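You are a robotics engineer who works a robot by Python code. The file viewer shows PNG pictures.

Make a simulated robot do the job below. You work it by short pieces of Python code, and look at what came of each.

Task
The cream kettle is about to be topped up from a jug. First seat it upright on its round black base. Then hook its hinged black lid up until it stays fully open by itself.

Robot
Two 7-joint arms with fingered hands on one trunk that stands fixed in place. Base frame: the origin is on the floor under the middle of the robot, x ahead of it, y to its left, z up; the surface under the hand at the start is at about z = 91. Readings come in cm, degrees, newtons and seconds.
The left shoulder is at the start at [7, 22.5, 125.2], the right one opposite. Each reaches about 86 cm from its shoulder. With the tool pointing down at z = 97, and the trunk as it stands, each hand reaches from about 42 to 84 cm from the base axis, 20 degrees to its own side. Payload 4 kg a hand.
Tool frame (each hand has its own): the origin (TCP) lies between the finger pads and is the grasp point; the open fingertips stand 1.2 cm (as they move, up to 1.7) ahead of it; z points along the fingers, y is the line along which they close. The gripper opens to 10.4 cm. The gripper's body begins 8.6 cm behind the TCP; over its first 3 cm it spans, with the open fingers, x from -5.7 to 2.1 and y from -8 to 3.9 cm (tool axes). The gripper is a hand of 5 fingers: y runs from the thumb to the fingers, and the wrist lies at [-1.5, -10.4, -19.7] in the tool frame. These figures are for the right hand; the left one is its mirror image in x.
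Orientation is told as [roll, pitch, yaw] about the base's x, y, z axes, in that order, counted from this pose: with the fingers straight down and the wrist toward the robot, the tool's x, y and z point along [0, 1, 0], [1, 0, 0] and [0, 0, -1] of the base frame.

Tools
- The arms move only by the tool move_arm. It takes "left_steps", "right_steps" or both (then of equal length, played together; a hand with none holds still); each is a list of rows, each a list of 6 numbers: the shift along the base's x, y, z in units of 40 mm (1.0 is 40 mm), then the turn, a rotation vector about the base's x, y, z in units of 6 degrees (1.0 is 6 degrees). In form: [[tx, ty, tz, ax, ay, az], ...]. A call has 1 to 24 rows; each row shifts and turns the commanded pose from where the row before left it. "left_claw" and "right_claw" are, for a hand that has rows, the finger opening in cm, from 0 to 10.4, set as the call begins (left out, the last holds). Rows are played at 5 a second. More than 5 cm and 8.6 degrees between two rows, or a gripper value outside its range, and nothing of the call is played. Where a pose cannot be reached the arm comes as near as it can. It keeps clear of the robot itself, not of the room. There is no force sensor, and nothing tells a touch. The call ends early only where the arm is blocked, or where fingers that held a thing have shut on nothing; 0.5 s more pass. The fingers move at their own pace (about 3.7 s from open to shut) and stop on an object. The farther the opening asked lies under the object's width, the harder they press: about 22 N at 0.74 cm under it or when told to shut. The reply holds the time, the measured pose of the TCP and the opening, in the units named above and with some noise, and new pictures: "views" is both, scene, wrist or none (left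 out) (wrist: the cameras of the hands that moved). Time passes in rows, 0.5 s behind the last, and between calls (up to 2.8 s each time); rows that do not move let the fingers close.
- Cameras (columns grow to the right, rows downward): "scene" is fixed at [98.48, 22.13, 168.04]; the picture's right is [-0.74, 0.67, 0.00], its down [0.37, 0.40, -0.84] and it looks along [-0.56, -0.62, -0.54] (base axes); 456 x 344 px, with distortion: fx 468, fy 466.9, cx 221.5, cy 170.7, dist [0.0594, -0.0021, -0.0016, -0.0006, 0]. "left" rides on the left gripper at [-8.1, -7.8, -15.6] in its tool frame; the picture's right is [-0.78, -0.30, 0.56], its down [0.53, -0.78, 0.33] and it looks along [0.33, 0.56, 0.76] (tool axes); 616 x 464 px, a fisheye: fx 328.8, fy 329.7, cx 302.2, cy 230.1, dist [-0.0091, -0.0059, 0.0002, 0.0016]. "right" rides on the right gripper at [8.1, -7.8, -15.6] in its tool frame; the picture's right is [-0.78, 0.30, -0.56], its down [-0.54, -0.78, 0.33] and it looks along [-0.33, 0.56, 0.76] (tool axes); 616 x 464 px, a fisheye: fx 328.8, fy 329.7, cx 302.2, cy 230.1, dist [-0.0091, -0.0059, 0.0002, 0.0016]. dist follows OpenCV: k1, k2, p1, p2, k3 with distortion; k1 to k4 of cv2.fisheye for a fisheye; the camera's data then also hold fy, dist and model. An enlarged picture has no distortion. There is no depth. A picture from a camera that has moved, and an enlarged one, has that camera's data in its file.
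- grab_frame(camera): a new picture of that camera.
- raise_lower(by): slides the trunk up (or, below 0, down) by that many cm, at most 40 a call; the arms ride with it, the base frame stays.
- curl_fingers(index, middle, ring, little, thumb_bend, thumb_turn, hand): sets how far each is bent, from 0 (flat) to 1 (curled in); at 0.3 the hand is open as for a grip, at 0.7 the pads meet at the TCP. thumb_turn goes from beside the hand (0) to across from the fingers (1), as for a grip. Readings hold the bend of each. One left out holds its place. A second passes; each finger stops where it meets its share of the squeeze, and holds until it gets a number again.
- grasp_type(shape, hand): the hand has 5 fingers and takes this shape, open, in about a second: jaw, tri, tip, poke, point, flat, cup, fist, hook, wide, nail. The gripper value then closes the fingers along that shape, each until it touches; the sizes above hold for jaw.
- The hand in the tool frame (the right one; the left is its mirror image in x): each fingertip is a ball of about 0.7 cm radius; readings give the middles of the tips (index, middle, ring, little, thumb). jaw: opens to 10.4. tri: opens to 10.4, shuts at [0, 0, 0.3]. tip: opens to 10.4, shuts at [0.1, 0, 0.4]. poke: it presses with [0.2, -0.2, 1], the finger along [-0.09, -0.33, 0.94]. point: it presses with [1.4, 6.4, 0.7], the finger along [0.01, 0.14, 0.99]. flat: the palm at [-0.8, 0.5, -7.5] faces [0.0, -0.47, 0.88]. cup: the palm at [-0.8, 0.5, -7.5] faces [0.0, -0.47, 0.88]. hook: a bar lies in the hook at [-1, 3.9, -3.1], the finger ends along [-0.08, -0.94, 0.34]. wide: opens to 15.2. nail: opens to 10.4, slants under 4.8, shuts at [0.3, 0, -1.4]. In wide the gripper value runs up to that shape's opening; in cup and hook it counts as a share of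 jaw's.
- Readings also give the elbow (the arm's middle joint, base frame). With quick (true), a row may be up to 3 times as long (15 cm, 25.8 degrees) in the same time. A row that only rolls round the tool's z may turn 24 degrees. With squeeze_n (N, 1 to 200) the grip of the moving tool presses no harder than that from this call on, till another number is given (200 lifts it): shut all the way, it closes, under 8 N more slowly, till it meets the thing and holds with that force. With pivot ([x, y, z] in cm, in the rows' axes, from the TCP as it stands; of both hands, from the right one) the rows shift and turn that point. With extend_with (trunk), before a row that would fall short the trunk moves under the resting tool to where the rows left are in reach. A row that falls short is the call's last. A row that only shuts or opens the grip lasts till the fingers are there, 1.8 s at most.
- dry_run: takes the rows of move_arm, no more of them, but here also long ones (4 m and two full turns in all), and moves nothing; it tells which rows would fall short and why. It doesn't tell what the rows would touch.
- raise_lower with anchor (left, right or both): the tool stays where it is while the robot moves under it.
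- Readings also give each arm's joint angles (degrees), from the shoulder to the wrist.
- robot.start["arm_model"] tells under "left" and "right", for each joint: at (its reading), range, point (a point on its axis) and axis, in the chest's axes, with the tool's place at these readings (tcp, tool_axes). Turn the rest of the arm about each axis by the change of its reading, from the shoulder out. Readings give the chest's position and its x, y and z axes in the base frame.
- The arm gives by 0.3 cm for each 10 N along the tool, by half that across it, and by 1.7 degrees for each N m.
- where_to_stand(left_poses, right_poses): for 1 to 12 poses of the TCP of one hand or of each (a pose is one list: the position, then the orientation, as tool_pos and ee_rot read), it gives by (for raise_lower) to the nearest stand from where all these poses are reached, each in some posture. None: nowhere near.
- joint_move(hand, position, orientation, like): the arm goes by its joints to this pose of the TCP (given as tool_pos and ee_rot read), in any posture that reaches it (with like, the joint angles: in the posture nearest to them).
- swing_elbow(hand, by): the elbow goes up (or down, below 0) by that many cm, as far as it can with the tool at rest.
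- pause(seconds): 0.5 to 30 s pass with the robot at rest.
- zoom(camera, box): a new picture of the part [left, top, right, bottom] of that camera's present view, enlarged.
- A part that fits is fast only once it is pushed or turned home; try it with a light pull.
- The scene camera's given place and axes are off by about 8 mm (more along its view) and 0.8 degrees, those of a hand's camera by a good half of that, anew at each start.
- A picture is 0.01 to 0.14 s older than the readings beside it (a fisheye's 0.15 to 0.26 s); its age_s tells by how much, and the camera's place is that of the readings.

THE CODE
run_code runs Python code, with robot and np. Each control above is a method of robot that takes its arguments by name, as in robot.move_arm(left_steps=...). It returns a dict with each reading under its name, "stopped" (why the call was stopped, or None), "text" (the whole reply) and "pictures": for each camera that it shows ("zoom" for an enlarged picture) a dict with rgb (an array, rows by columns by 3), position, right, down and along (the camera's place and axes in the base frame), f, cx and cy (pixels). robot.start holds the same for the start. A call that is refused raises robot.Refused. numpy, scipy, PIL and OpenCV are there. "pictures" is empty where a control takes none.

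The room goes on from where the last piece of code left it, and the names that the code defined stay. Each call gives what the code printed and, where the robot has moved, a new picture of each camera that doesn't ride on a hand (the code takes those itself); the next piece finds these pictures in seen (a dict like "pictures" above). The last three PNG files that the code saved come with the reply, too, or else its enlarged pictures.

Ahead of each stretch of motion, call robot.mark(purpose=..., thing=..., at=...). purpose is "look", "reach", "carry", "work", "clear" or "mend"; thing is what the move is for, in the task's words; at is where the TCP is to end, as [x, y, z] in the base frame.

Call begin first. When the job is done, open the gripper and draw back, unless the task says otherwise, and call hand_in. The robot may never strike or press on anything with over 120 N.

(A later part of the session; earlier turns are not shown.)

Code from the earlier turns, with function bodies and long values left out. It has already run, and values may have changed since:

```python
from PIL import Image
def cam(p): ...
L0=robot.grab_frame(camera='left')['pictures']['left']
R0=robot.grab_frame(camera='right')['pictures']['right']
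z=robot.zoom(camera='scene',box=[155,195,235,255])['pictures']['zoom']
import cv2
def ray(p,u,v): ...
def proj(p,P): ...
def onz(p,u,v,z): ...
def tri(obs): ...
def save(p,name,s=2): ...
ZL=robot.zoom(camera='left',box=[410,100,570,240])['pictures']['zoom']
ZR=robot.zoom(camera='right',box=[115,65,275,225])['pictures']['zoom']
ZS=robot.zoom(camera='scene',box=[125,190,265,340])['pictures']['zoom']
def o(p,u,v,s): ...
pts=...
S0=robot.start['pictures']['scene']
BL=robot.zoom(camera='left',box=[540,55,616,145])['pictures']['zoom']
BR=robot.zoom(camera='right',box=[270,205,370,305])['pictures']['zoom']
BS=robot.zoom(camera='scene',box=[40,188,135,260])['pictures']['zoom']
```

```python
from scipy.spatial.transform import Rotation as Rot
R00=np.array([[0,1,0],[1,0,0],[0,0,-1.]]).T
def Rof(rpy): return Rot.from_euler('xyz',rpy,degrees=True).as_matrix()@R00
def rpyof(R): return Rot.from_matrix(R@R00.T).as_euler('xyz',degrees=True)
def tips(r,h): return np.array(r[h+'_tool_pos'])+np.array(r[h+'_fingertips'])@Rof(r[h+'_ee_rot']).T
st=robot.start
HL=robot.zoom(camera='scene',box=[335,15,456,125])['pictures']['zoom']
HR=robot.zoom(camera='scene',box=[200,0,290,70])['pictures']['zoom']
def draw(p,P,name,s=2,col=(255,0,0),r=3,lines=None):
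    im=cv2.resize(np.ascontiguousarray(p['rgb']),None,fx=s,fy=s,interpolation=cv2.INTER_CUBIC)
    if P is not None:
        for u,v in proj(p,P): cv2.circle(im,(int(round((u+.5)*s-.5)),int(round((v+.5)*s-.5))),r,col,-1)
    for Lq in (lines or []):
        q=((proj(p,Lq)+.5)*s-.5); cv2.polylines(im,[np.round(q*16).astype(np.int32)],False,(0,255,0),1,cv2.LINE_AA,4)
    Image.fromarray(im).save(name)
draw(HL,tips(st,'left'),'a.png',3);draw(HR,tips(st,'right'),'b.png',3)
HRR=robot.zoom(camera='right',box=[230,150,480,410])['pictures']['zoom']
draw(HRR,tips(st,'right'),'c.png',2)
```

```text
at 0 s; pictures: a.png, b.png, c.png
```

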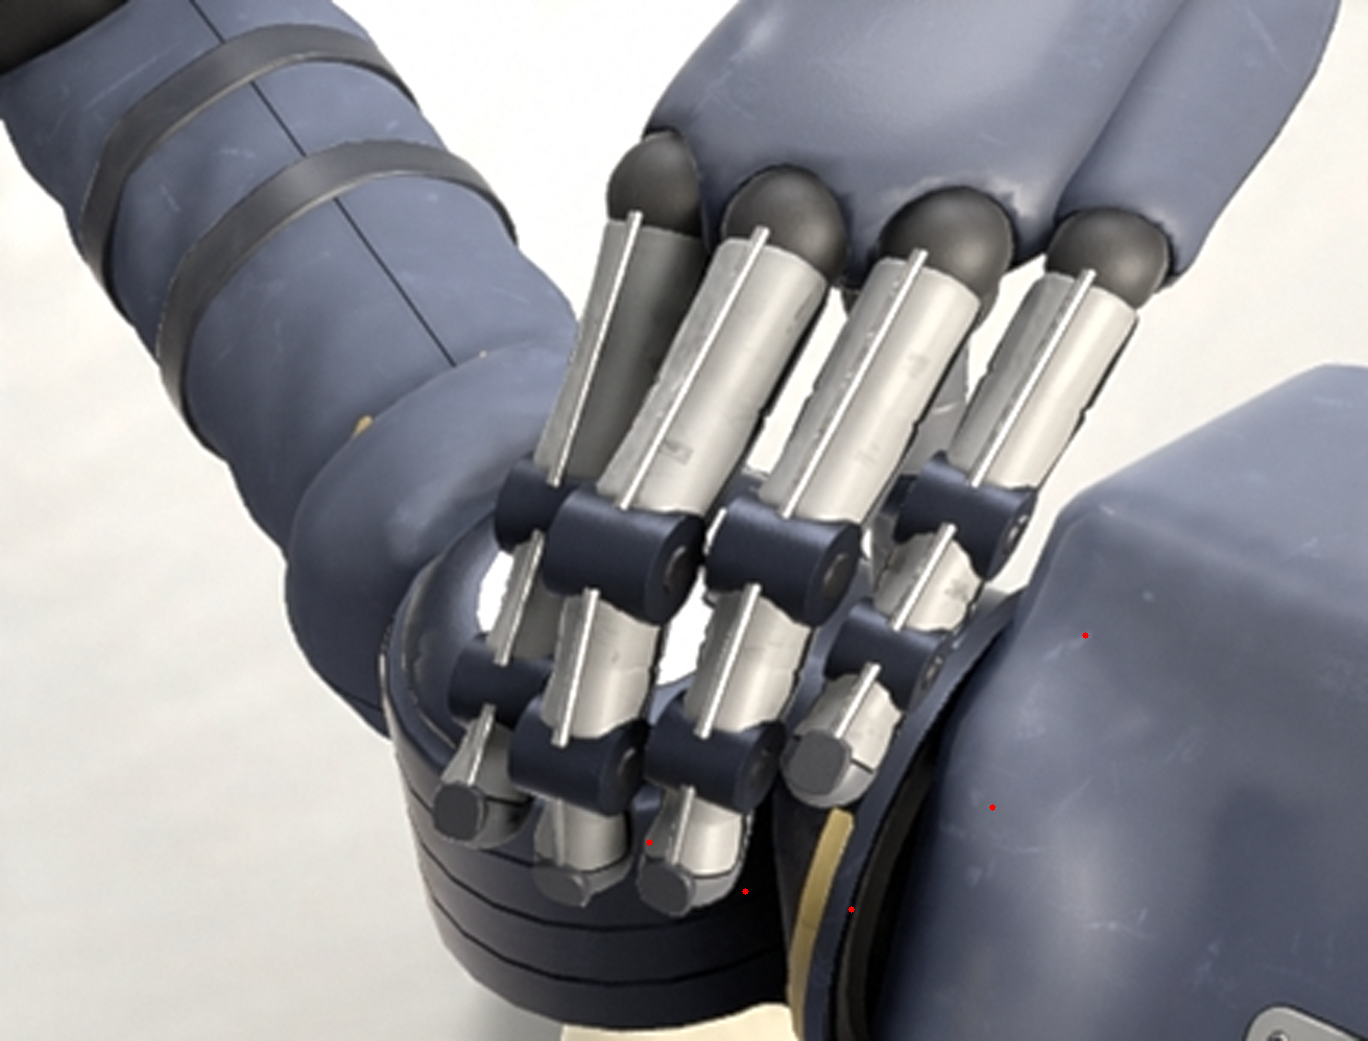

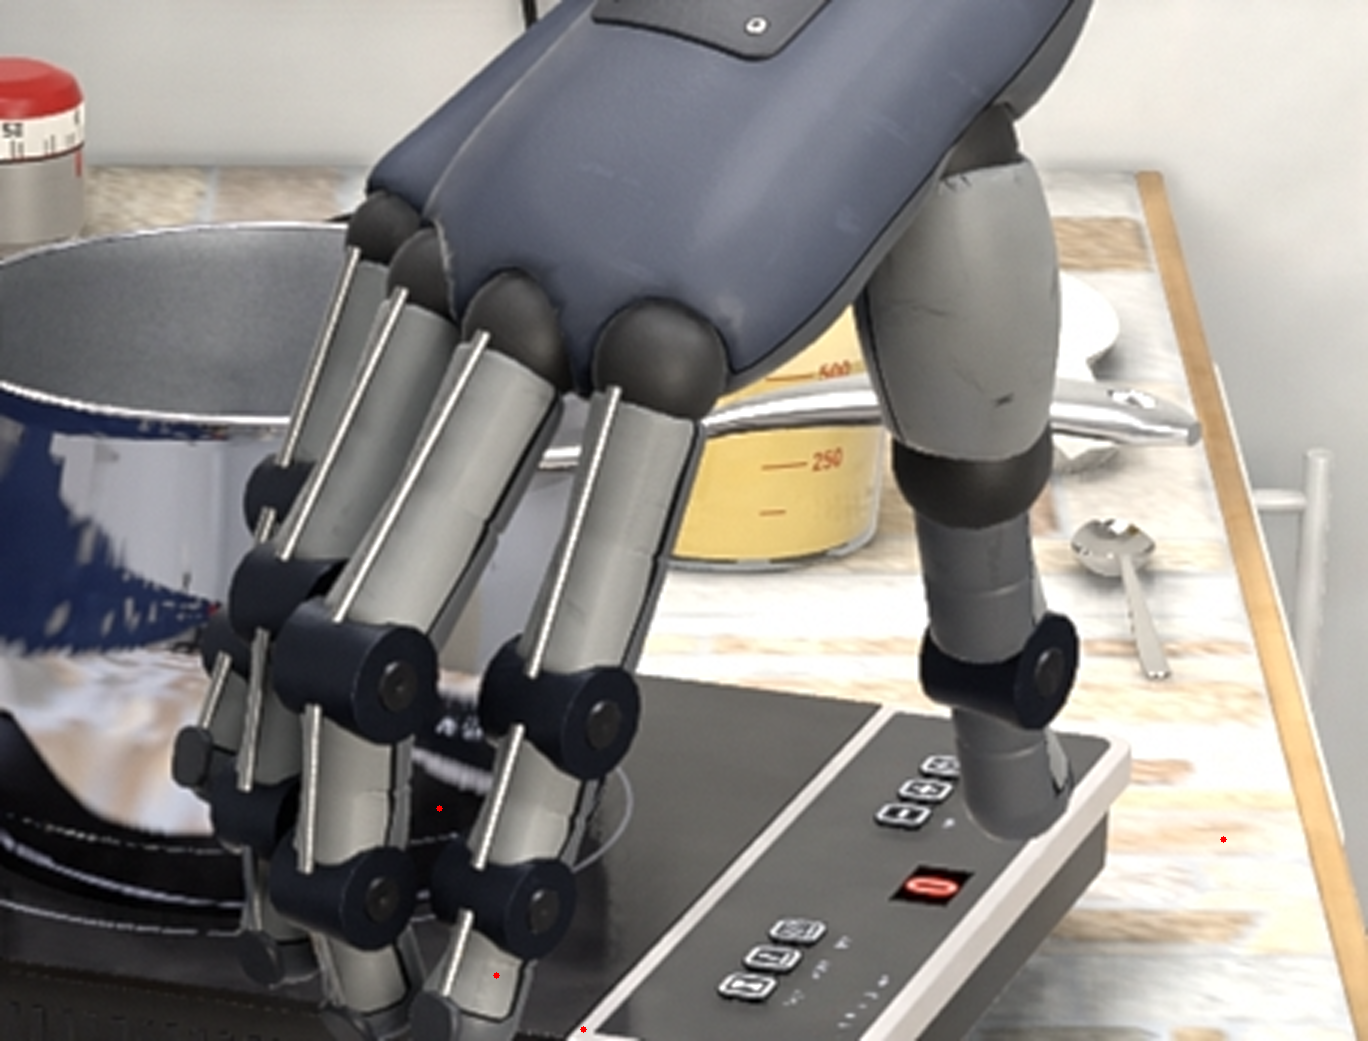

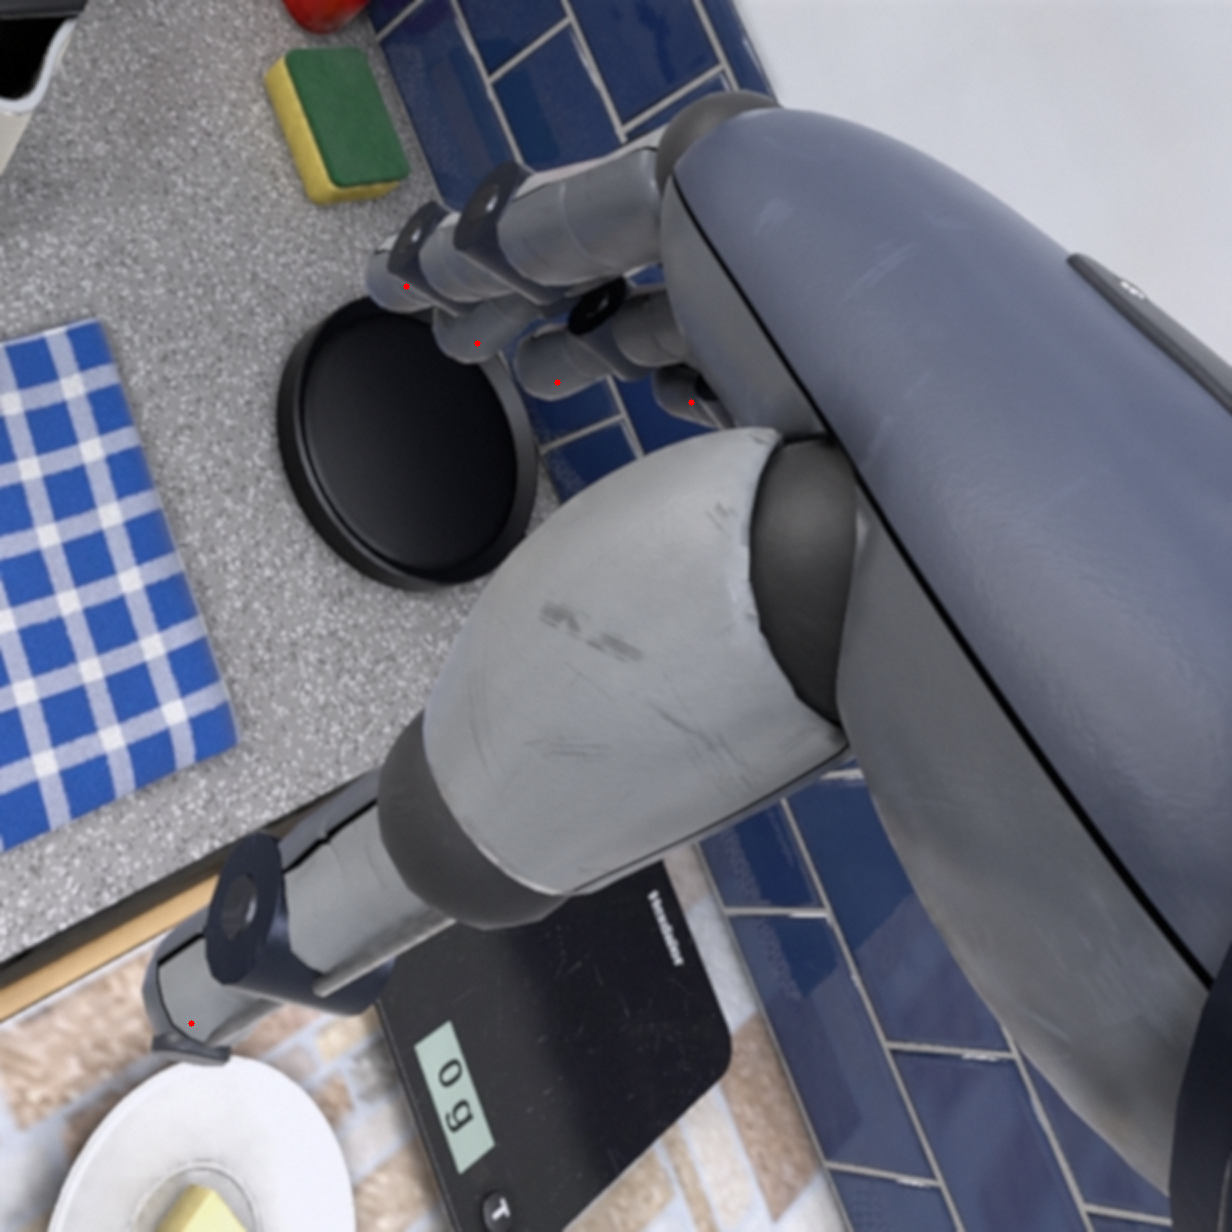

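```python
from scipy.optimize import least_squares
def corr(p,c):
    # c: rotvec(deg, cam axes), shift(cm, cam axes)
    q=dict(p); M=np.array([p['right'],p['down'],p['along']],float).T
    U,_,Vt=np.linalg.svd(M); M=U@Vt
    M2=M@Rot.from_rotvec(c[:3],degrees=True).as_matrix()
    q['right'],q['down'],q['along']=M2.T; q['position']=np.array(p['position'])+M@np.array(c[3:6]); return q
tl,tr=tips(st,'left'),tips(st,'right')
known=[('s',o(HL,485,800,3),tl[0]),('s',o(HL,585,855,3),tl[1]),('s',o(HL,697,865,3),tl[2]),('s',o(HL,838,760,3),tl[3]),('s',o(HR,1018,788,3),tr[4]),
('r',o(HRR,402,277,2),tr[0]),('r',o(HRR,472,328,2),tr[1]),('r',o(HRR,549,366,2),tr[2]),('r',o(HRR,684,392,2),tr[3]),('r',o(HRR,190,1003,2),tr[4])]
free=[[('l',o(ZL,*a,2)),('r',o(ZR,*b,2)),('s',o(ZS,*c,3))] for k,(a,b,c) in pts.items()]
def rres(C,k,ob,X):
    oo,d=ray(corr(ob[0],C[k]),ob[1],ob[2]); return np.cross(X-oo,d)
def solve(plane=[]):
    def f(x):
        C={'s':x[:6],'l':x[6:12],'r':x[12:18]};res=[]
        res+=list(x[:3]/.8)+list(x[3:6]/np.array([.6,.6,1.2]))+list(x[6:9]/.4)+list(x[9:12]/.35)+list(x[12:15]/.4)+list(x[15:18]/.35)+[(x[18]-91)/.4]
        for k,ob,X in known: res+=list(rres(C,k,ob,X)/.15)
        for obs in free:
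            rs=[ray(corr(ob[0],C[k]),ob[1],ob[2]) for k,ob in obs]
            A=sum(np.eye(3)-np.outer(d,d) for _,d in rs);b=sum((np.eye(3)-np.outer(d,d))@oo for oo,d in rs);X=np.linalg.solve(A,b)
            for oo,d in rs: res+=list(np.cross(X-oo,d)/.1)
        for obs in plane:
            Ps=[onz(corr(ob[0],C[k]),ob[1],ob[2],x[18]) for k,ob in obs];m=np.mean(Ps,0)
            for P in Ps: res+=list((P-m)[:2]/.06)
        return np.array(res)
    s=least_squares(f,np.r_[np.zeros(18),91.],loss='soft_l1');x=s.x
    print(x.round(2),s.cost); print(np.sqrt(np.diag(np.linalg.inv(s.jac.T@s.jac))).round(2))
    return {'s':x[:6],'l':x[6:12],'r':x[12:18]},x[18]
C,ZT=solve()
base_pic={'s':S0,'l':L0,'r':R0};cname={'s':'scene','l':'left','r':'right'}
def zoom_at(k,P,half,pic=None):
    pic=pic or base_pic[k]; q=corr(pic,C[k])
    uv=proj(q,[np.array(P)+np.array([a,b,0])*half for a in(-1,1) for b in(-1,1)])
    H,W=pic['rgb'].shape[:2]
    box=[max(0,uv[:,0].min()),max(0,uv[:,1].min()),min(W,uv[:,0].max()),min(H,uv[:,1].max())]
    if box[2]-box[0]<10 or box[3]-box[1]<10: return None
    return robot.zoom(camera=cname[k],box=[int(b) for b in box])['pictures']['zoom']
def ortho(p,P,half,res=.05,z=None):
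    g=np.arange(-half,half+1e-6,res);X,Y=np.meshgrid(g+P[0],g+P[1])
    uv=proj(p,np.stack([X.ravel(),Y.ravel(),np.full(X.size,P[2])],1)).astype(np.float32)
    return cv2.remap(p['rgb'],uv[:,0].reshape(X.shape),uv[:,1].reshape(X.shape),cv2.INTER_LINEAR)
plane=[]
for P in [(63,-50),(70,-48),(40,-24),(45,-17),(46,-66),(66,-56),(50,-74),(30,-57),(74,-42),(53,-56)]:
    P=np.array([*P,ZT]);zs={k:zoom_at(k,P,6) for k in 'rsl'}
    def hp(im):
        g=cv2.cvtColor(im,cv2.COLOR_RGB2GRAY).astype(np.float32);return cv2.GaussianBlur(g,(0,0),1.5)-cv2.GaussianBlur(g,(0,0),8)
    if zs['r'] is None: continue
    t=hp(ortho(corr(zs['r'],C['r']),P,1.8));obs=[('r',(zs['r'],*proj(corr(zs['r'],C['r']),P)[0]))]
    for k in 'sl':
        if zs[k] is None: continue
        im=hp(ortho(corr(zs[k],C[k]),P,4));m=cv2.matchTemplate(im,t,cv2.TM_CCOEFF_NORMED);_,mx,_,loc=cv2.minMaxLoc(m)
        d=(np.array(loc)-(m.shape[0]-1)/2)*.05;print(P[:2],k,round(mx,2),d)
        if mx>.5: obs.append((k,(zs[k],*proj(corr(zs[k],C[k]),P+[*d,0])[0])))
    if len(obs)>1: plane.append(obs)
C,ZT=solve(plane)
for k,obs in zip(pts,free): print(k,tri([(corr(ob[0],C[kk]),ob[1],ob[2]) for kk,ob in obs]))
draw(corr(HL,C['s']),tl,'a.png',2)
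```

```text
[-3.30e-01  1.23e+00  5.70e-01  4.80e-01  1.20e-01 -3.80e-01 -2.00e-01
 -3.00e-02 -4.00e-02  9.00e-02 -2.00e-02  2.50e-01 -2.00e-02  5.00e-02
  1.10e-01  5.00e-02  2.00e-01 -1.40e-01  9.10e+01] 5.87409042682896
[0.23 0.35 0.34 0.63 0.33 0.74 0.34 0.32 0.31 0.3  0.28 0.34 0.35 0.33
 0.32 0.14 0.15 0.22 0.4 ]
[ 63. -50.] s 0.97 [0.4 0.1]
[ 63. -50.] l 0.97 [ 0.4 -0.1]
[ 70. -48.] s 0.97 [0.5 0.1]
[ 70. -48.] l 0.96 [ 0.55 -0.1 ]
[ 40. -24.] s 0.98 [0.2 0.3]
[ 40. -24.] l 0.97 [0.2  0.15]
[ 45. -17.] s 0.97 [0.3  0.35]
[ 45. -17.] l 0.99 [0.25 0.2 ]
[ 46. -66.] s 0.97 [0.  0.1]
[ 46. -66.] l 0.88 [-1.8 -2. ]
[ 66. -56.] s 0.97 [0.4  0.05]
[ 66. -56.] l 0.98 [ 0.45 -0.15]
[ 50. -74.] s 0.26 [0.   0.05]
[ 30. -57.] s 0.93 [-0.15  0.2 ]
[ 74. -42.] s 0.96 [0.65 0.1 ]
[ 74. -42.] l 0.78 [ 0.6 -0.1]
[ 53. -56.] s 0.97 [0.2 0.1]
[ 53. -56.] l 0.95 [ 0.2  -0.05]
[-4.000e-01  9.200e-01  6.200e-01  9.900e-01 -4.000e-02 -3.000e-02
 -3.700e-01 -1.200e-01  0.000e+00  9.000e-02 -3.600e-01  3.800e-01
  4.600e-01  2.400e-01  4.100e-01 -5.000e-02  3.600e-01 -3.700e-01
  9.123e+01] 88.9144890225427
[0.12 0.25 0.16 0.46 0.18 0.53 0.22 0.24 0.19 0.21 0.18 0.19 0.27 0.2
 0.24 0.11 0.13 0.15 0.26]
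knob (array([ 53.57, -31.15, 113.49]), [0.06, 0.06, 0.06])
A (array([ 48.58, -30.67, 111.08]), [0.12, 0.08, 0.05])
B (array([ 54.57, -36.04, 111.1 ]), [0.02, 0.02, 0.04])
h1 (array([ 57.56, -24.67, 110.99]), [0.05, 0.04, 0.02])
h2 (array([ 59.62, -26.59, 111.04]), [0.08, 0.1, 0.05])
sp (array([ 49.07, -36.17, 110.56]), [0.04, 0.04, 0.02])
at 0 s; pictures: a.png
```

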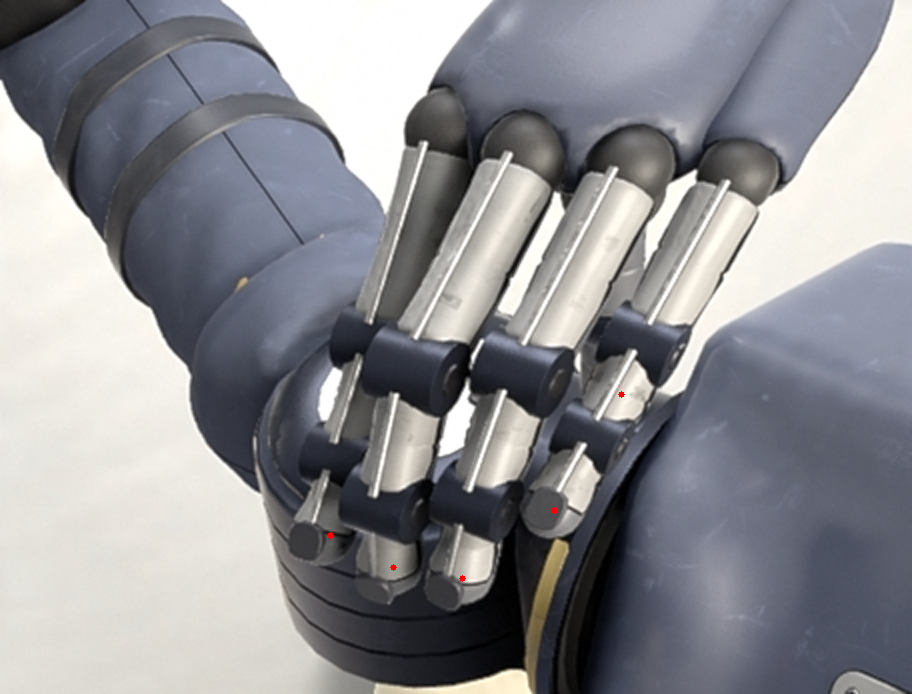

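```python
np.set_printoptions(suppress=True,precision=2,linewidth=160)
plane[4]=[q for q in plane[4] if q[0]!='l']
C,ZT=solve(plane)
KP={}
for k,obs in zip(pts,free):
    KP[k],e=tri([(corr(ob[0],C[kk]),ob[1],ob[2]) for kk,ob in obs]);print(k,KP[k],e)
cZL,cZR,cZS,cBL,cBR,cBS=[corr(p,C[k]) for p,k in zip([ZL,ZR,ZS,BL,BR,BS],'lrslrs')]
def fitcirc(obs,x0,z=None):
    def f(x):
        zz=x[3] if z is None else z
        return [np.linalg.norm(onz(*ob,zz)[:2]-x[:2])-x[2] for ob in obs]
    s=least_squares(f,x0 if z is None else x0[:3]);return s.x,np.abs(s.fun).max()
top=[o(cBS,*q,3) for q in [(133,570),(250,350),(500,208),(790,158),(1050,208),(1180,335),(1130,610),(900,762),(600,830),(350,810)]]+[o(cBL,*q,2) for q in [(290,720),(400,545),(600,440),(900,387),(1140,430),(1224,550),(1000,785),(650,872),(420,840)]]+[o(cBR,*q,2) for q in [(254,480),(310,710),(480,940),(700,1030),(890,970),(1008,680),(960,450),(440,145)]]
print('base top',fitcirc(top,[60,-66,9,93]))
bot=[o(cBS,*q,3) for q in [(200,795),(400,900),(600,920),(850,870),(1100,730),(1205,580)]]+[o(cBL,*q,2) for q in [(285,805),(400,885),(600,912),(850,870)]]+[o(cBR,*q,2) for q in [(199,500),(240,685),(350,895),(520,1022),(650,1052)]]
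print('base bottom',fitcirc(bot,[60,-66,9,91],ZT))
inn=[o(cBS,*q,3) for q in [(208,580),(300,400),(520,268),(780,220),(1000,268),(1130,385)]]+[o(cBL,*q,2) for q in [(331,710),(420,575),(620,473),(870,434),(1070,478),(1137,575)]]+[o(cBR,*q,2) for q in [(550,186),(900,460),(948,660),(890,875),(690,978),(289,480)]]
print('base inner',fitcirc(inn,[60,-66,9,92]))
kb=[o(cZS,*q,3) for q in [(490,860),(560,912),(630,936),(780,935),(870,893),(940,825),(963,750)]]+[o(cZL,*q,2) for q in [(330,922),(420,995),(550,1026),(690,1000),(780,925)]]+[o(cZR,*q,2) for q in [(316,900),(345,1020),(440,1115),(560,1165),(680,1168)]]
print('kettle bottom',fitcirc(kb,[54,-30,8,91]),fitcirc(kb,[54,-30,8,91],ZT))
lid=[o(cZS,*q,3) for q in [(469,250),(500,175),(880,178),(902,240),(520,338),(840,335)]]+[o(cZL,*q,2) for q in [(600,377),(450,412),(350,492),(330,668),(490,738),(620,720)]]+[o(cZR,*q,2) for q in [(536,500),(580,650),(600,390),(850,403),(970,515),(1021,650)]]
print('lid',fitcirc(lid,[54,-30,6,111]))
```

```text
[-0.5   0.82  0.66  1.11 -0.17 -0.07 -0.44  0.08  0.01 -0.09 -0.39  0.37  0.32  0.32  0.34 -0.08  0.31 -0.37 91.05] 10.642289975760036
[0.1  0.25 0.16 0.45 0.17 0.52 0.21 0.22 0.2  0.2  0.17 0.18 0.25 0.19 0.23 0.1  0.12 0.15 0.24]
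knob [ 53.58 -31.21 113.43] [0.05, 0.04, 0.06]
A [ 48.58 -30.74 111.  ] [0.12, 0.07, 0.06]
B [ 54.58 -36.12 111.03] [0.04, 0.02, 0.04]
h1 [ 57.56 -24.73 110.91] [0.02, 0.02, 0.01]
h2 [ 59.62 -26.66 110.96] [0.05, 0.09, 0.05]
sp [ 49.07 -36.25 110.48] [0.04, 0.04, 0.02]
base top (array([ 59.71, -66.09,   9.04,  93.22]), np.float64(0.23845663193992372))
base bottom (array([ 59.73, -66.2 ,   8.92]), np.float64(0.19830953001937068))
base inner (array([ 59.72, -66.09,   7.91,  92.65]), np.float64(0.10896919084762313))
kettle bottom (array([ 54.42, -30.24,   7.86,  91.51]), np.float64(0.20465554795927154)) (array([ 54.34, -30.23,   7.67]), np.float64(0.24851324192527713))
lid (array([ 54.38, -30.27,   5.89, 111.01]), np.float64(0.2118129553539827))
at 0 s; pictures: none, as the robot has not moved
```

```python
K0=np.array([54.4,-30.26,ZT]); B0=np.array([59.72,-66.1,92.5]); HA=47.9
def az(a): return np.array([np.cos(np.radians(a)),np.sin(np.radians(a)),0])
ez=np.array([0,0,1.])
ZH=corr(robot.zoom(camera='left',box=[420,125,490,200])['pictures']['zoom'],C['l'])
def planeview(p,O,e1,e2,r1,r2,name,res=.025,step=1):
    a=np.arange(r1[0],r1[1],res);b=np.arange(r2[1],r2[0],-res);A,B=np.meshgrid(a,b)
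    uv=proj(p,O+A.ravel()[:,None]*e1+B.ravel()[:,None]*e2).astype(np.float32)
    im=cv2.remap(p['rgb'],uv[:,0].reshape(A.shape),uv[:,1].reshape(A.shape),cv2.INTER_CUBIC)
    ov=im.copy()
    for x in range(int(np.ceil(r1[0])),int(r1[1])+1,step):
        u=int((x-r1[0])/res);cv2.line(ov,(u,0),(u,im.shape[0]),(0,255,255),1)
    for y in range(int(np.ceil(r2[0])),int(r2[1])+1,step):
        v=int((r2[1]-y)/res);cv2.line(ov,(0,v),(im.shape[1],v),(0,255,255),1)
    im=cv2.addWeighted(im,.7,ov,.3,0)
    for x in range(int(np.ceil(r1[0])),int(r1[1])+1,step): cv2.putText(im,str(x),(int((x-r1[0])/res)+2,14),0,.45,(255,0,0),1)
    for y in range(int(np.ceil(r2[0])),int(r2[1])+1,step): cv2.putText(im,str(y),(2,int((r2[1]-y)/res)-2),0,.45,(255,0,0),1)
    Image.fromarray(im).save(name)
planeview(ZH,K0,az(HA),ez,(2,18),(-2,24),'a.png')
cHR=corr(HR,C['s']);cHRR=corr(HRR,C['r']);cHL=corr(HL,C['s'])
def tool(P,r,h='right'): return (np.array(P)-np.array(r[h+'_tool_pos']))@Rof(r[h+'_ee_rot'])
for nm,a,b in [('iMCP',(660,360),(735,165)),('iPIPside',(603,724),(487,204)),('iDIPside',(543,909),(413,240)),('tIPside',(1050,672),(240,910)),('tMCP',(972,460),(510,800))]:
    X,e=tri([o(cHR,*a,3),o(cHRR,*b,2)]);print(nm,tool(X,st),e)
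# mirror-triangulation using both hands in scene
def toolray(p,u,v,h):
    oo,d=ray(p,u,v);R=Rof(st[h+'_ee_rot']);oo=tool(oo,st,h);d=d@R
    if h=='left': oo=oo*[-1,1,1];d=d*[-1,1,1]
    return oo,d
def tri2(rs):
    A=sum(np.eye(3)-np.outer(d,d) for _,d in rs);b=sum((np.eye(3)-np.outer(d,d))@oo for oo,d in rs);X=np.linalg.solve(A,b);return X,np.linalg.norm(np.cross(X-rs[0][0],rs[0][1]))
for nm,a,b in [('iMCP',(660,360),(665,190)),('mMCP',(513,335),(785,228)),('rMCP',(445,285),(945,250)),('lMCP',(395,240),(1108,265)),('iPIP',(560,708),(565,520)),('mPIP',(355,672),(625,552)),('rPIP',(305,605),(785,553)),('lPIP',(305,505),(965,513)),('iDIP',(503,897),(510,692)),('mDIP',(342,890),(578,757)),('rDIP',(270,810),(715,757)),('lDIP',(255,660),(888,650))]:
    print(nm,tri2([toolray(*o(cHR,*a,3),'right'),toolray(*o(cHL,*b,3),'left')]))
# lever
for q in [(301,832),(335,893),(390,792),(424,851),(465,797)]:
    for z in (93.5,94.5): 
        d=onz(*o(cZS,*q,3),z)-K0;print(z,round(np.hypot(*d[:2]),1),round(np.degrees(np.arctan2(d[1],d[0])),1),end=' | ')
    print()
for q in [(0,550),(500,452),(1230,313)]: print(onz(*o(cBL,*q,2),ZT))
```

```text
iMCP [ 1.    3.01 -7.91] [0.0, 0.0]
iPIPside [ 1.56  4.54 -3.58] [0.05, 0.05]
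iDIPside [ 1.31  5.35 -1.18] [0.03, 0.03]
tIPside [ 0.88 -5.21 -1.86] [0.03, 0.03]
tMCP [ 0.23 -3.89 -5.14] [0.19, 0.19]
iMCP (array([ 1.1 ,  3.1 , -7.99]), np.float64(0.03201814235430439))
mMCP (array([-1.03,  3.68, -8.03]), np.float64(0.08037157146209867))
rMCP (array([-3.02,  3.01, -8.1 ]), np.float64(0.02846906960980943))
lMCP (array([-4.88,  2.16, -8.15]), np.float64(0.017749657312283815))
iPIP (array([ 0.89,  4.63, -3.64]), np.float64(0.015134478939862254))
mPIP (array([-1.06,  6.5 , -4.16]), np.float64(0.09506346181510446))
rPIP (array([-2.93,  5.65, -4.44]), np.float64(0.1042616998440734))
lPIP (array([-4.58,  4.11, -5.08]), np.float64(0.08544379117880697))
iDIP (array([ 0.78,  5.53, -1.27]), np.float64(0.04746179117799452))
mDIP (array([-1.07,  6.73, -1.21]), np.float64(0.077573250787996))
rDIP (array([-2.89,  6.37, -1.73]), np.float64(0.04581116564587877))
lDIP (array([-4.41,  5.18, -3.29]), np.float64(0.16989550563886713))
93.5 12.6 -17.1 | 94.5 12.8 -13.3 | 
93.5 12.7 -5.8 | 94.5 13.1 -2.5 | 
93.5 9.9 -18.6 | 94.5 10.1 -13.7 | 
93.5 10.0 -4.3 | 94.5 10.4 -0.2 | 
93.5 8.0 -10.8 | 94.5 8.4 -5.3 | 
[ 80.75 -61.07  91.05]
[ 71.05 -70.75  91.05]
[ 60.77 -80.77  91.05]
at 0 s; pictures: a.png
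```

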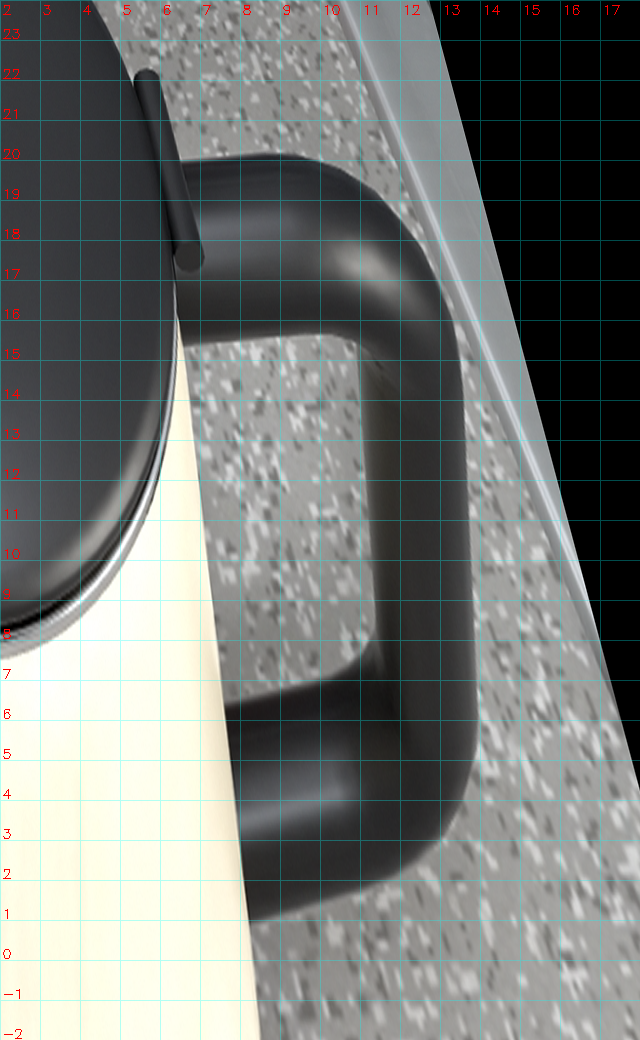

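```python
AM=st['arm_model']['right']
def fk(q,chest=(-.04,-.04,125.21)):
    R=np.eye(3);t=np.zeros(3);P=[]
    for i in range(7):
        p=np.array(AM['point'][i]);a=np.array(AM['axis'][i]);a=a/np.linalg.norm(a)
        P.append(R@p+t+chest)
        Ri=Rot.from_rotvec(a*np.radians(q[i]-AM['at'][i])).as_matrix()
        t=R@(p-Ri@p)+t;R=R@Ri
    return R@np.array(AM['tcp'])+t+chest,R@np.array(AM['tool_axes']).T,np.array(P)
lo,hi=np.array(AM['range']).T
def ik(p,R,q0,chest=(-.04,-.04,125.21),elb=None,w=.002):
    def f(q):
        pp,RR,P=fk(q,chest);r=[*(pp-p),*Rot.from_matrix(RR@R.T).as_rotvec()*30,*(q-q0)*w]
        if elb is not None: r+=list((P[3]-elb)*.02)
        return r
    s=least_squares(f,np.clip(q0,lo+.1,hi-.1),bounds=(lo,hi));return s.x,np.linalg.norm(s.fun[:6])
def Rshake(psi): return np.array([ez,az(psi-90),az(psi)]).T
def rows_between(poses):
    out=[]
    for (p0,Ra),(p1,Rb) in zip(poses[:-1],poses[1:]):
        out.append([float(v) for v in [*((np.array(p1)-p0)/4),*(Rot.from_matrix(Rb@Ra.T).as_rotvec(degrees=True)/6)]])
    return out
def pose(r): return np.array(r['right_tool_pos']),Rof(r['right_ee_rot'])
bar=K0+12.4*az(HA)+14.2*ez
for psi in (-35,-42,-50):
    Rg=Rshake(psi);pg=bar-Rg@[0,.2,-6.3];pp=pg-10*Rg[:,2]
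    print(psi,pg,rpyof(Rg))
    for elb in [(35,-15,135),(35,-30,125),(30,-30,105),(25,-15,100)]:
        q,e=ik(pg,Rg,np.array([80,20,0,50,0,-90,0.]),elb=np.array(elb),w=.0002);print('  ',q,round(e,2),fk(q)[2][3],fk(q)[2][5])
    Rp=Rshake(psi+15);pb=B0+12.4*az(HA+15)+14.2*ez-Rp@[0,.2,-6.3]
    d=robot.dry_run(right_steps=rows_between([pose(st),(pp+[0,0,6],Rg),(pp,Rg),(pg,Rg),(pg+5*ez,Rg),(pb+4*ez,Rp),(pb,Rp)]));print(d['text'])
cS0,cL0,cR0=corr(S0,C['s']),corr(L0,C['l']),corr(R0,C['r'])
print('sponge',[onz(*o(cS0,*q,3),94.2) for q in [(117,792),(200,793),(68,893),(160,893)]])
nW=az(-45.4);dW=nW@np.array([71.05,-70.75,0])
def onwall(ob,off=0):
    oo,d=ray(*ob);return oo+d*(dW-off-nW@oo)/(nW@d)
print('plug',onwall(o(cS0,130,268,3),2))
print('bottle top',tri([o(cL0,915,10,2),o(cR0,692,176,2)]))
print('sink corners',[onz(*o(cL0,*q,2),91) for q in [(797,470),(882,133),(710,168)]])
```

```text
-35 [ 67.99 -24.51 105.25] [  90.    0. -125.]
   [ 39.55 -10.29 -19.09  57.52 -85.96 -93.75 172.  ] 0.03 [ 29.   -15.99 101.48] [ 57.82  -4.63 103.78]
   [ 40.14  -8.47 -22.6   57.77 -82.38 -95.74 172.  ] 0.09 [ 29.33 -16.91 101.55] [ 57.78  -4.65 103.82]
   [ 40.01  -8.78 -22.    57.75 -83.   -95.39 172.  ] 0.07 [ 29.26 -16.76 101.52] [ 57.78  -4.65 103.81]
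   [ 38.62 -13.36 -13.23  57.5  -91.93 -90.36 172.  ] 0.01 [ 28.44 -14.46 101.43] [ 57.82  -4.63 103.76]
right hand would fall short: row 1, 2, 3, 4, 5 (row 1: joint 4 at its end (1 is at the shoulder); short by 34.1 cm and 106.0 degrees; another posture of the arm reaches the last pose; with extend_with the robot looks for a place from which the rows are in reach)
right fingertips at the last pose, as now bent (base frame): [[69.7, -62.5, 107.3], [69.8, -62.7, 105.6], [69.4, -62.5, 103.9], [67.7, -61.7, 102.4], [73.6, -51.5, 106.7]]
-42 [ 67.53 -25.13 105.25] [  90.    0. -132.]
   [ 42.11 -12.87 -14.55  53.23 -89.92 -97.73 172.  ] 0.98 [ 29.88 -14.69 102.74] [ 59.14  -4.4  104.47]
   [ 42.17 -12.59 -15.13  53.25 -89.34 -98.03 172.  ] 0.99 [ 29.92 -14.83 102.73] [ 59.13  -4.4  104.47]
   [ 42.14 -12.62 -15.06  53.28 -89.42 -97.98 172.  ] 0.99 [ 29.91 -14.81 102.72] [ 59.12  -4.41 104.46]
   [ 42.05 -12.93 -14.42  53.28 -90.07 -97.64 172.  ] 0.98 [ 29.85 -14.66 102.72] [ 59.12  -4.4  104.46]
right hand would fall short: row 1, 2, 3, 4, 5 (row 1: joint 4 at its end (1 is at the shoulder); short by 35.0 cm and 112.0 degrees; another posture of the arm reaches the last pose; with extend_with the robot looks for a place from which the rows are in reach)
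right fingertips at the last pose, as now bent (base frame): [[68.7, -63.0, 107.3], [68.8, -63.1, 105.6], [68.4, -63.0, 103.9], [66.8, -61.9, 102.4], [73.9, -52.5, 106.7]]
-50 [ 66.92 -25.76 105.25] [  90.    0. -140.]
   [  45.35  -13.26  -13.6    48.9   -89.98 -104.34  172.  ] 2.18 [ 31.09 -14.5  104.1 ] [ 60.45  -4.43 105.21]
   [  45.36  -13.14  -13.87   48.92  -89.71 -104.47  172.  ] 2.18 [ 31.1  -14.56 104.1 ] [ 60.45  -4.43 105.2 ]
   [  45.34  -13.15  -13.84   48.95  -89.75 -104.44  172.  ] 2.18 [ 31.09 -14.56 104.09] [ 60.44  -4.43 105.2 ]
   [  45.3   -13.28  -13.54   48.95  -90.05 -104.3   172.  ] 2.18 [ 31.07 -14.49 104.09] [ 60.44  -4.43 105.2 ]
right hand would fall short: row 1, 2, 3, 4, 5 (row 1: joint 4 at its end (1 is at the shoulder); short by 35.9 cm and 118.0 degrees; another posture of the arm reaches the last pose; with extend_with the robot looks for a place from which the rows are in reach)
right fingertips at the last pose, as now bent (base frame): [[67.6, -63.4, 107.3], [67.6, -63.5, 105.6], [67.3, -63.3, 103.9], [65.9, -62.0, 102.4], [74.2, -53.7, 106.7]]
sponge [array([ 75.26, -59.15,  94.2 ]), array([ 71.01, -54.9 ,  94.2 ]), array([ 81.82, -52.41,  94.2 ]), array([ 77.45, -48.14,  94.2 ])]
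plug [ 56.85 -81.94 122.56]
bottle top (array([ 86.23, -48.11, 113.21]), [0.02, 0.02])
sink corners [array([60.8, -6.7, 91. ]), array([ 95.58, -42.1 ,  91.  ]), array([110.6 , -19.41,  91.  ])]
at 0 s; pictures: scene
```

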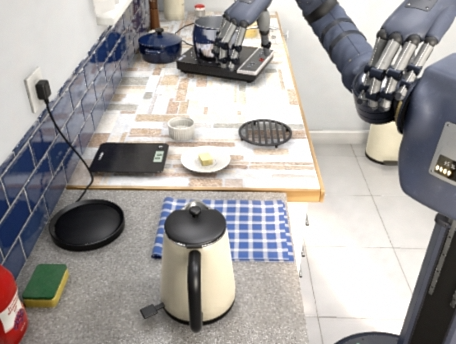

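```python
# analytic arm-angle family (S-R-S approx) refined numerically
import time
_pts=np.array(AM['point']);_ax=np.array(AM['axis']);_ax/=np.linalg.norm(_ax,axis=1)[:,None];_at=np.array(AM['at'])
_K=[np.array([[0,-a[2],a[1]],[a[2],0,-a[0]],[-a[1],a[0],0]]) for a in _ax];_K2=[k@k for k in _K];_T=np.array(AM['tool_axes']).T;_tcp=np.array(AM['tcp']);I3=np.eye(3)
def fk(q,cz=125.21,jac=False):
    ch=np.array([-.04,-.04,cz]);R=I3;t=np.zeros(3);P=np.zeros((7,3));A=np.zeros((7,3));d=np.radians(q-_at)
    for i in range(7):
        P[i]=R@_pts[i]+t+ch;A[i]=R@_ax[i]
        Ri=I3+np.sin(d[i])*_K[i]+(1-np.cos(d[i]))*_K2[i]
        t=R@(_pts[i]-Ri@_pts[i])+t;R=R@Ri
    p=R@_tcp+t+ch
    if jac: return p,R@_T,P,np.vstack([np.cross(A,p-P).T,30*A.T])*np.pi/180
    return p,R@_T,P
def ik(p,R,q0,cz=125.21,n=60,pull=0.):
    q=np.array(q0,float)
    for it in range(n):
        pp,RR,P,J=fk(q,cz,True);e=np.r_[p-pp,30*Rot.from_matrix(R@RR.T).as_rotvec()]
        if np.linalg.norm(e)<.01: break
        dq=J.T@np.linalg.solve(J@J.T+1e-4*np.eye(6),e);dq*=min(1,20/np.abs(dq).max());q=np.clip(q+dq,lo,hi)
    return q,np.linalg.norm(e)
rng=np.random.default_rng(0)
def family(p,R,cz=125.21,N=150):
    S=[]
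    for i in range(N):
        q,e=ik(p,R,rng.uniform(lo,hi),cz)
        if e<.05 and all(np.abs(q-s).max()>20 for s in S): S.append(q)
    return sorted(S,key=lambda q:(q[5]>0,q[2]))
for psi in(-42,):
    Rg=Rshake(psi);pg=bar-Rg@[0,.2,-6.3]
    Rp=Rshake(psi+15);pb=B0+12.4*az(HA+15)+14.2*ez-Rp@[0,.2,-6.3]
    for nm,p,R in(('pre',pg-10*Rg[:,2],Rg),('grip',pg,Rg),('place',pb,Rp)):
        print(nm)
        for q in family(p,R): print('  ',q.round(0),fk(q)[2][3].round(0))
print(robot.where_to_stand(right_poses=[[*pg,*rpyof(Rg)],[*pb,*rpyof(Rp)]])['text'])
```

```text
pre
   [  36.  -10.  -35.   65.  -82. -115.  169.] [ 27. -15. 100.]
   [  30.  -23.  -14.   65. -104. -100.  170.] [ 24.  -9. 100.]
   [ 34. -13. -29.  65.  92. 111. -12.] [ 26. -14. 100.]
grip
   [  88.   -6. -147.   49.   63. -110. -137.] [ 40. -18. 123.]
   [  87.   -4. -142.   49. -123.  112.   42.] [ 40. -19. 122.]
   [ 48.  -5. -35.  49. 112. 108.  -2.] [ 32. -19. 104.]
   [ 44. -15. -10.  49.  86.  96.  -4.] [ 30. -14. 104.]
place
   [  86.   41. -127.   59.   12.  -79. -144.] [ 33. -43. 122.]
   [  69.   46.  -91.   59.   -9.  -79. -158.] [ 30. -45. 117.]
   [  56.   44.  -65.   59.  -23.  -77. -168.] [ 28. -44. 112.]
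   [ 39.  25. -10.  59. -60. -60. 172.] [ 27. -36. 103.]
   [  50.   -5.   50.   59. -121.  -26.  172.] [ 33. -21. 105.]
   [  60.  -10.   72.   59. -164.  -19. -163.] [ 36. -19. 109.]
   [  66.  -11.   85.   59.  164.  -19. -142.] [ 37. -18. 112.]
   [  73.  -11.   99.   59.  134.  -23. -124.] [ 38. -18. 116.]
   [  80.   -9.  113.   59.  113.  -29. -114.] [ 39. -19. 119.]
   [  94.    2.  147.   59.   78.  -48. -111.] [ 40. -25. 126.]
   [  89.   40. -133.   59. -164.   78.   38.] [ 33. -43. 123.]
   [ 63.  45. -78.  59. 164.  78.  17.] [ 29. -45. 114.]
   [ 43.  34. -29.  59. 134.  68.  -2.] [ 27. -40. 106.]
   [ 39.  18.   3.  59. 109.  53. -12.] [ 28. -33. 102.]
   [ 47.  -2.  42.  59.  70.  30. -12.] [ 32. -23. 104.]
   [57. -9. 66. 59. 29. 20.  8.] [ 35. -19. 108.]
   [ 62. -11.  76.  59.   5.  19.  24.] [ 36. -18. 110.]
   [ 67. -12.  87.  59. -22.  19.  42.] [ 37. -18. 113.]
   [ 79. -10. 111.  59. -64.  28.  65.] [ 39. -19. 118.]
   [  94.    2.  147.   59. -102.   48.   69.] [ 40. -25. 126.]
by: -20.0
at 0 s; pictures: scene
```

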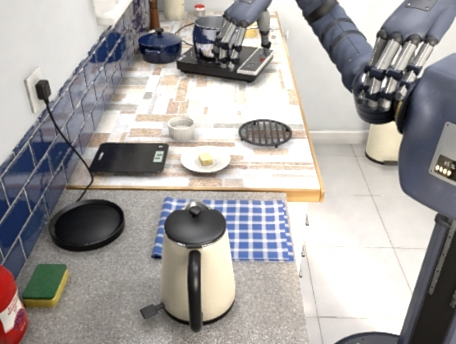

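```python
F03={'i':[(1.05,3.05,-7.95),(.89,4.6,-3.6),(.78,5.45,-1.25),(.6,5.85,.25)],'m':[(-1.03,3.4,-8.03),(-1.06,6.4,-4.16),(-1.07,6.65,-1.21),(-1.15,5.87,.37)],
'r':[(-3.02,3.1,-8.1),(-2.93,5.65,-4.44),(-2.89,6.37,-1.73),(-2.83,5.96,.03)],'l':[(-4.88,2.2,-8.15),(-4.58,4.11,-5.08),(-4.41,5.18,-3.29),(-4.29,5.7,-1.9)]}
TH=[(.5,-2.3,-9.5),(.23,-3.89,-5.14),(0,-5.2,-1.86),(0,-5.9,.15)]
def chain(P,rad,n=6):
    P=np.array(P,float);return np.array([[*(P[i]+(P[i+1]-P[i])*t),rad[i]+(rad[i+1]-rad[i])*t] for i in range(len(P)-1) for t in np.linspace(0,1,n)])
def fingers(b):
    S=[]
    for k,P in F03.items():
        P=np.array(P);a=(39 if k=='l' else 34.6)*(b-.3)/.4
        S.append(chain((P-P[0])@Rot.from_euler('x',a,degrees=True).as_matrix().T+P[0],[1.,.88,.78,.7]))
    return np.vstack(S)
def clear(S,p,R,Kc=K0,ha=HA):
    W=S[:,:3]@R.T+p-Kc;h=W[:,2]
    body=np.hypot(W[:,0],W[:,1])-(7.85-.096*h)-S[:,3]
    b=np.linalg.norm((W-np.outer(12.25+(14.5-h)*.05,az(ha)))[:,:2],axis=1)-1.15-S[:,3]
    return body.min(),b.min()
bar=K0+12.3*az(HA)+14.2*ez
for psi in(-28,-34,-40):
  for b in (.45,.5,.55):
    S=np.vstack([fingers(b),chain(TH,[1.6,1.1,.85,.7])]);Rg=Rshake(psi);out=[]
    for zb in (2.5,1,0,-1.5,-3,-4.5,-6):
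        ys=np.arange(-2.5,2.5,.05);c=[min(clear(S,bar-Rg@[0,y,zb],Rg)) for y in ys];i=np.argmax(c);out.append((zb,round(float(ys[i]),2),round(float(c[i]),2)))
    print(psi,b,out)
q0=np.array(st['right_joint angles'])
for psi in(-28,-34):
    Rg=Rshake(psi);pp=bar-Rg@[0,0,3.5]
    print(psi,pp)
    for q in family(pp,Rg,N=100):
        if q[5]>0: print(q.round(0),fk(q)[2][3].round(0))
q1,e=ik(pp,Rg,[34,-10,-29,65,92,105,-12]);print(q1,e)
for t in np.linspace(0,1,11):
    p,R,P=fk(q0+(q1-q0)*t);u=(pp-fk(q0)[0]);u/=np.linalg.norm(u)
    print(round(t,1),p.round(0),'wrist',P[5].round(0),'elbow',P[3].round(0),'off',np.linalg.norm(np.cross(p-pp,u)).round(1))
```

```text
-28 0.45 [(2.5, 1.6, 1.02), (1, 1.45, 0.59), (0, 1.45, 0.48), (-1.5, 1.35, 0.4), (-3, 1.05, 0.43), (-4.5, 0.65, 0.63), (-6, 0.1, 0.73)]
-28 0.5 [(2.5, 1.1, 0.91), (1, 0.95, 0.43), (0, 1.0, 0.36), (-1.5, 0.95, 0.33), (-3, 0.7, 0.45), (-4.5, 0.4, 0.68), (-6, -0.05, 0.74)]
-28 0.55 [(2.5, 0.6, 0.8), (1, 0.45, 0.26), (0, 0.55, 0.21), (-1.5, 0.5, 0.29), (-3, 0.35, 0.44), (-4.5, 0.15, 0.65), (-6, -0.15, 0.74)]
-34 0.45 [(2.5, 1.35, 1.24), (1, 1.2, 0.83), (0, 1.25, 0.7), (-1.5, 1.25, 0.5), (-3, 1.1, 0.4), (-4.5, 0.8, 0.5), (-6, 0.25, 0.58)]
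-34 0.5 [(2.5, 0.8, 1.15), (1, 0.7, 0.69), (0, 0.8, 0.56), (-1.5, 0.85, 0.43), (-3, 0.7, 0.4), (-4.5, 0.5, 0.58), (-6, 0.05, 0.66)]
-34 0.55 [(2.5, 0.25, 1.08), (1, 0.2, 0.53), (0, 0.3, 0.41), (-1.5, 0.45, 0.36), (-3, 0.35, 0.42), (-4.5, 0.2, 0.6), (-6, -0.15, 0.69)]
-40 0.45 [(2.5, 1.15, 1.43), (1, 1.05, 0.99), (0, 1.1, 0.85), (-1.5, 1.1, 0.64), (-3, 1.05, 0.42), (-4.5, 0.9, 0.39), (-6, 0.45, 0.36)]
-40 0.5 [(2.5, 0.55, 1.36), (1, 0.45, 0.91), (0, 0.55, 0.76), (-1.5, 0.7, 0.55), (-3, 0.7, 0.41), (-4.5, 0.6, 0.45), (-6, 0.2, 0.5)]
-40 0.55 [(2.5, -0.05, 1.32), (1, -0.1, 0.81), (0, 0.1, 0.65), (-1.5, 0.3, 0.48), (-3, 0.35, 0.41), (-4.5, 0.3, 0.5), (-6, -0.0, 0.59)]
-28 [ 59.56 -19.49 105.25]
[  99.   -6. -147.   84. -114.  115.   64.] [ 40. -18. 129.]
[ 31.   2. -44.  84. 108. 110. -16.] [ 25. -22.  98.]
[ 17. -23. -13.  84.  75.  80. -16.] [18. -9. 97.]
-34 [ 59.74 -19.18 105.25]
[ 35.  -1. -45.  77. 107. 115. -14.] [ 27. -20.  99.]
[ 22. -23. -13.  77.  74.  89. -14.] [20. -9. 98.]
[ 28.02  -9.68 -30.74  76.59  92.86 103.76 -15.81] 0.003090838901807442
0.0 [ 28. -43. 133.] wrist [ 17. -44. 153.] elbow [ -7. -50. 135.] off 0.0
0.1 [ 39. -40. 135.] wrist [ 24. -47. 150.] elbow [ -1. -54. 133.] off 8.2
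0.2 [ 48. -37. 137.] wrist [ 30. -48. 146.] elbow [  6. -55. 129.] off 15.7
0.3 [ 55. -35. 139.] wrist [ 37. -48. 140.] elbow [ 12. -55. 124.] off 21.9
0.4 [ 61. -34. 139.] wrist [ 43. -46. 134.] elbow [ 17. -53. 119.] off 26.4
0.5 [ 66. -33. 137.] wrist [ 48. -42. 127.] elbow [ 21. -50. 113.] off 28.7
0.6 [ 69. -33. 133.] wrist [ 52. -36. 120.] elbow [ 24. -45. 108.] off 28.3
0.7 [ 71. -33. 127.] wrist [ 54. -28. 113.] elbow [ 26. -38. 103.] off 25.2
0.8 [ 70. -30. 119.] wrist [ 54. -19. 108.] elbow [ 26. -31. 100.] off 19.3
0.9 [ 66. -26. 112.] wrist [ 52.  -9. 105.] elbow [ 26. -24.  98.] off 10.7
1.0 [ 60. -19. 105.] wrist [ 49.   1. 104.] elbow [ 24. -16.  97.] off 0.0
at 0 s; pictures: none, as the robot has not moved
```

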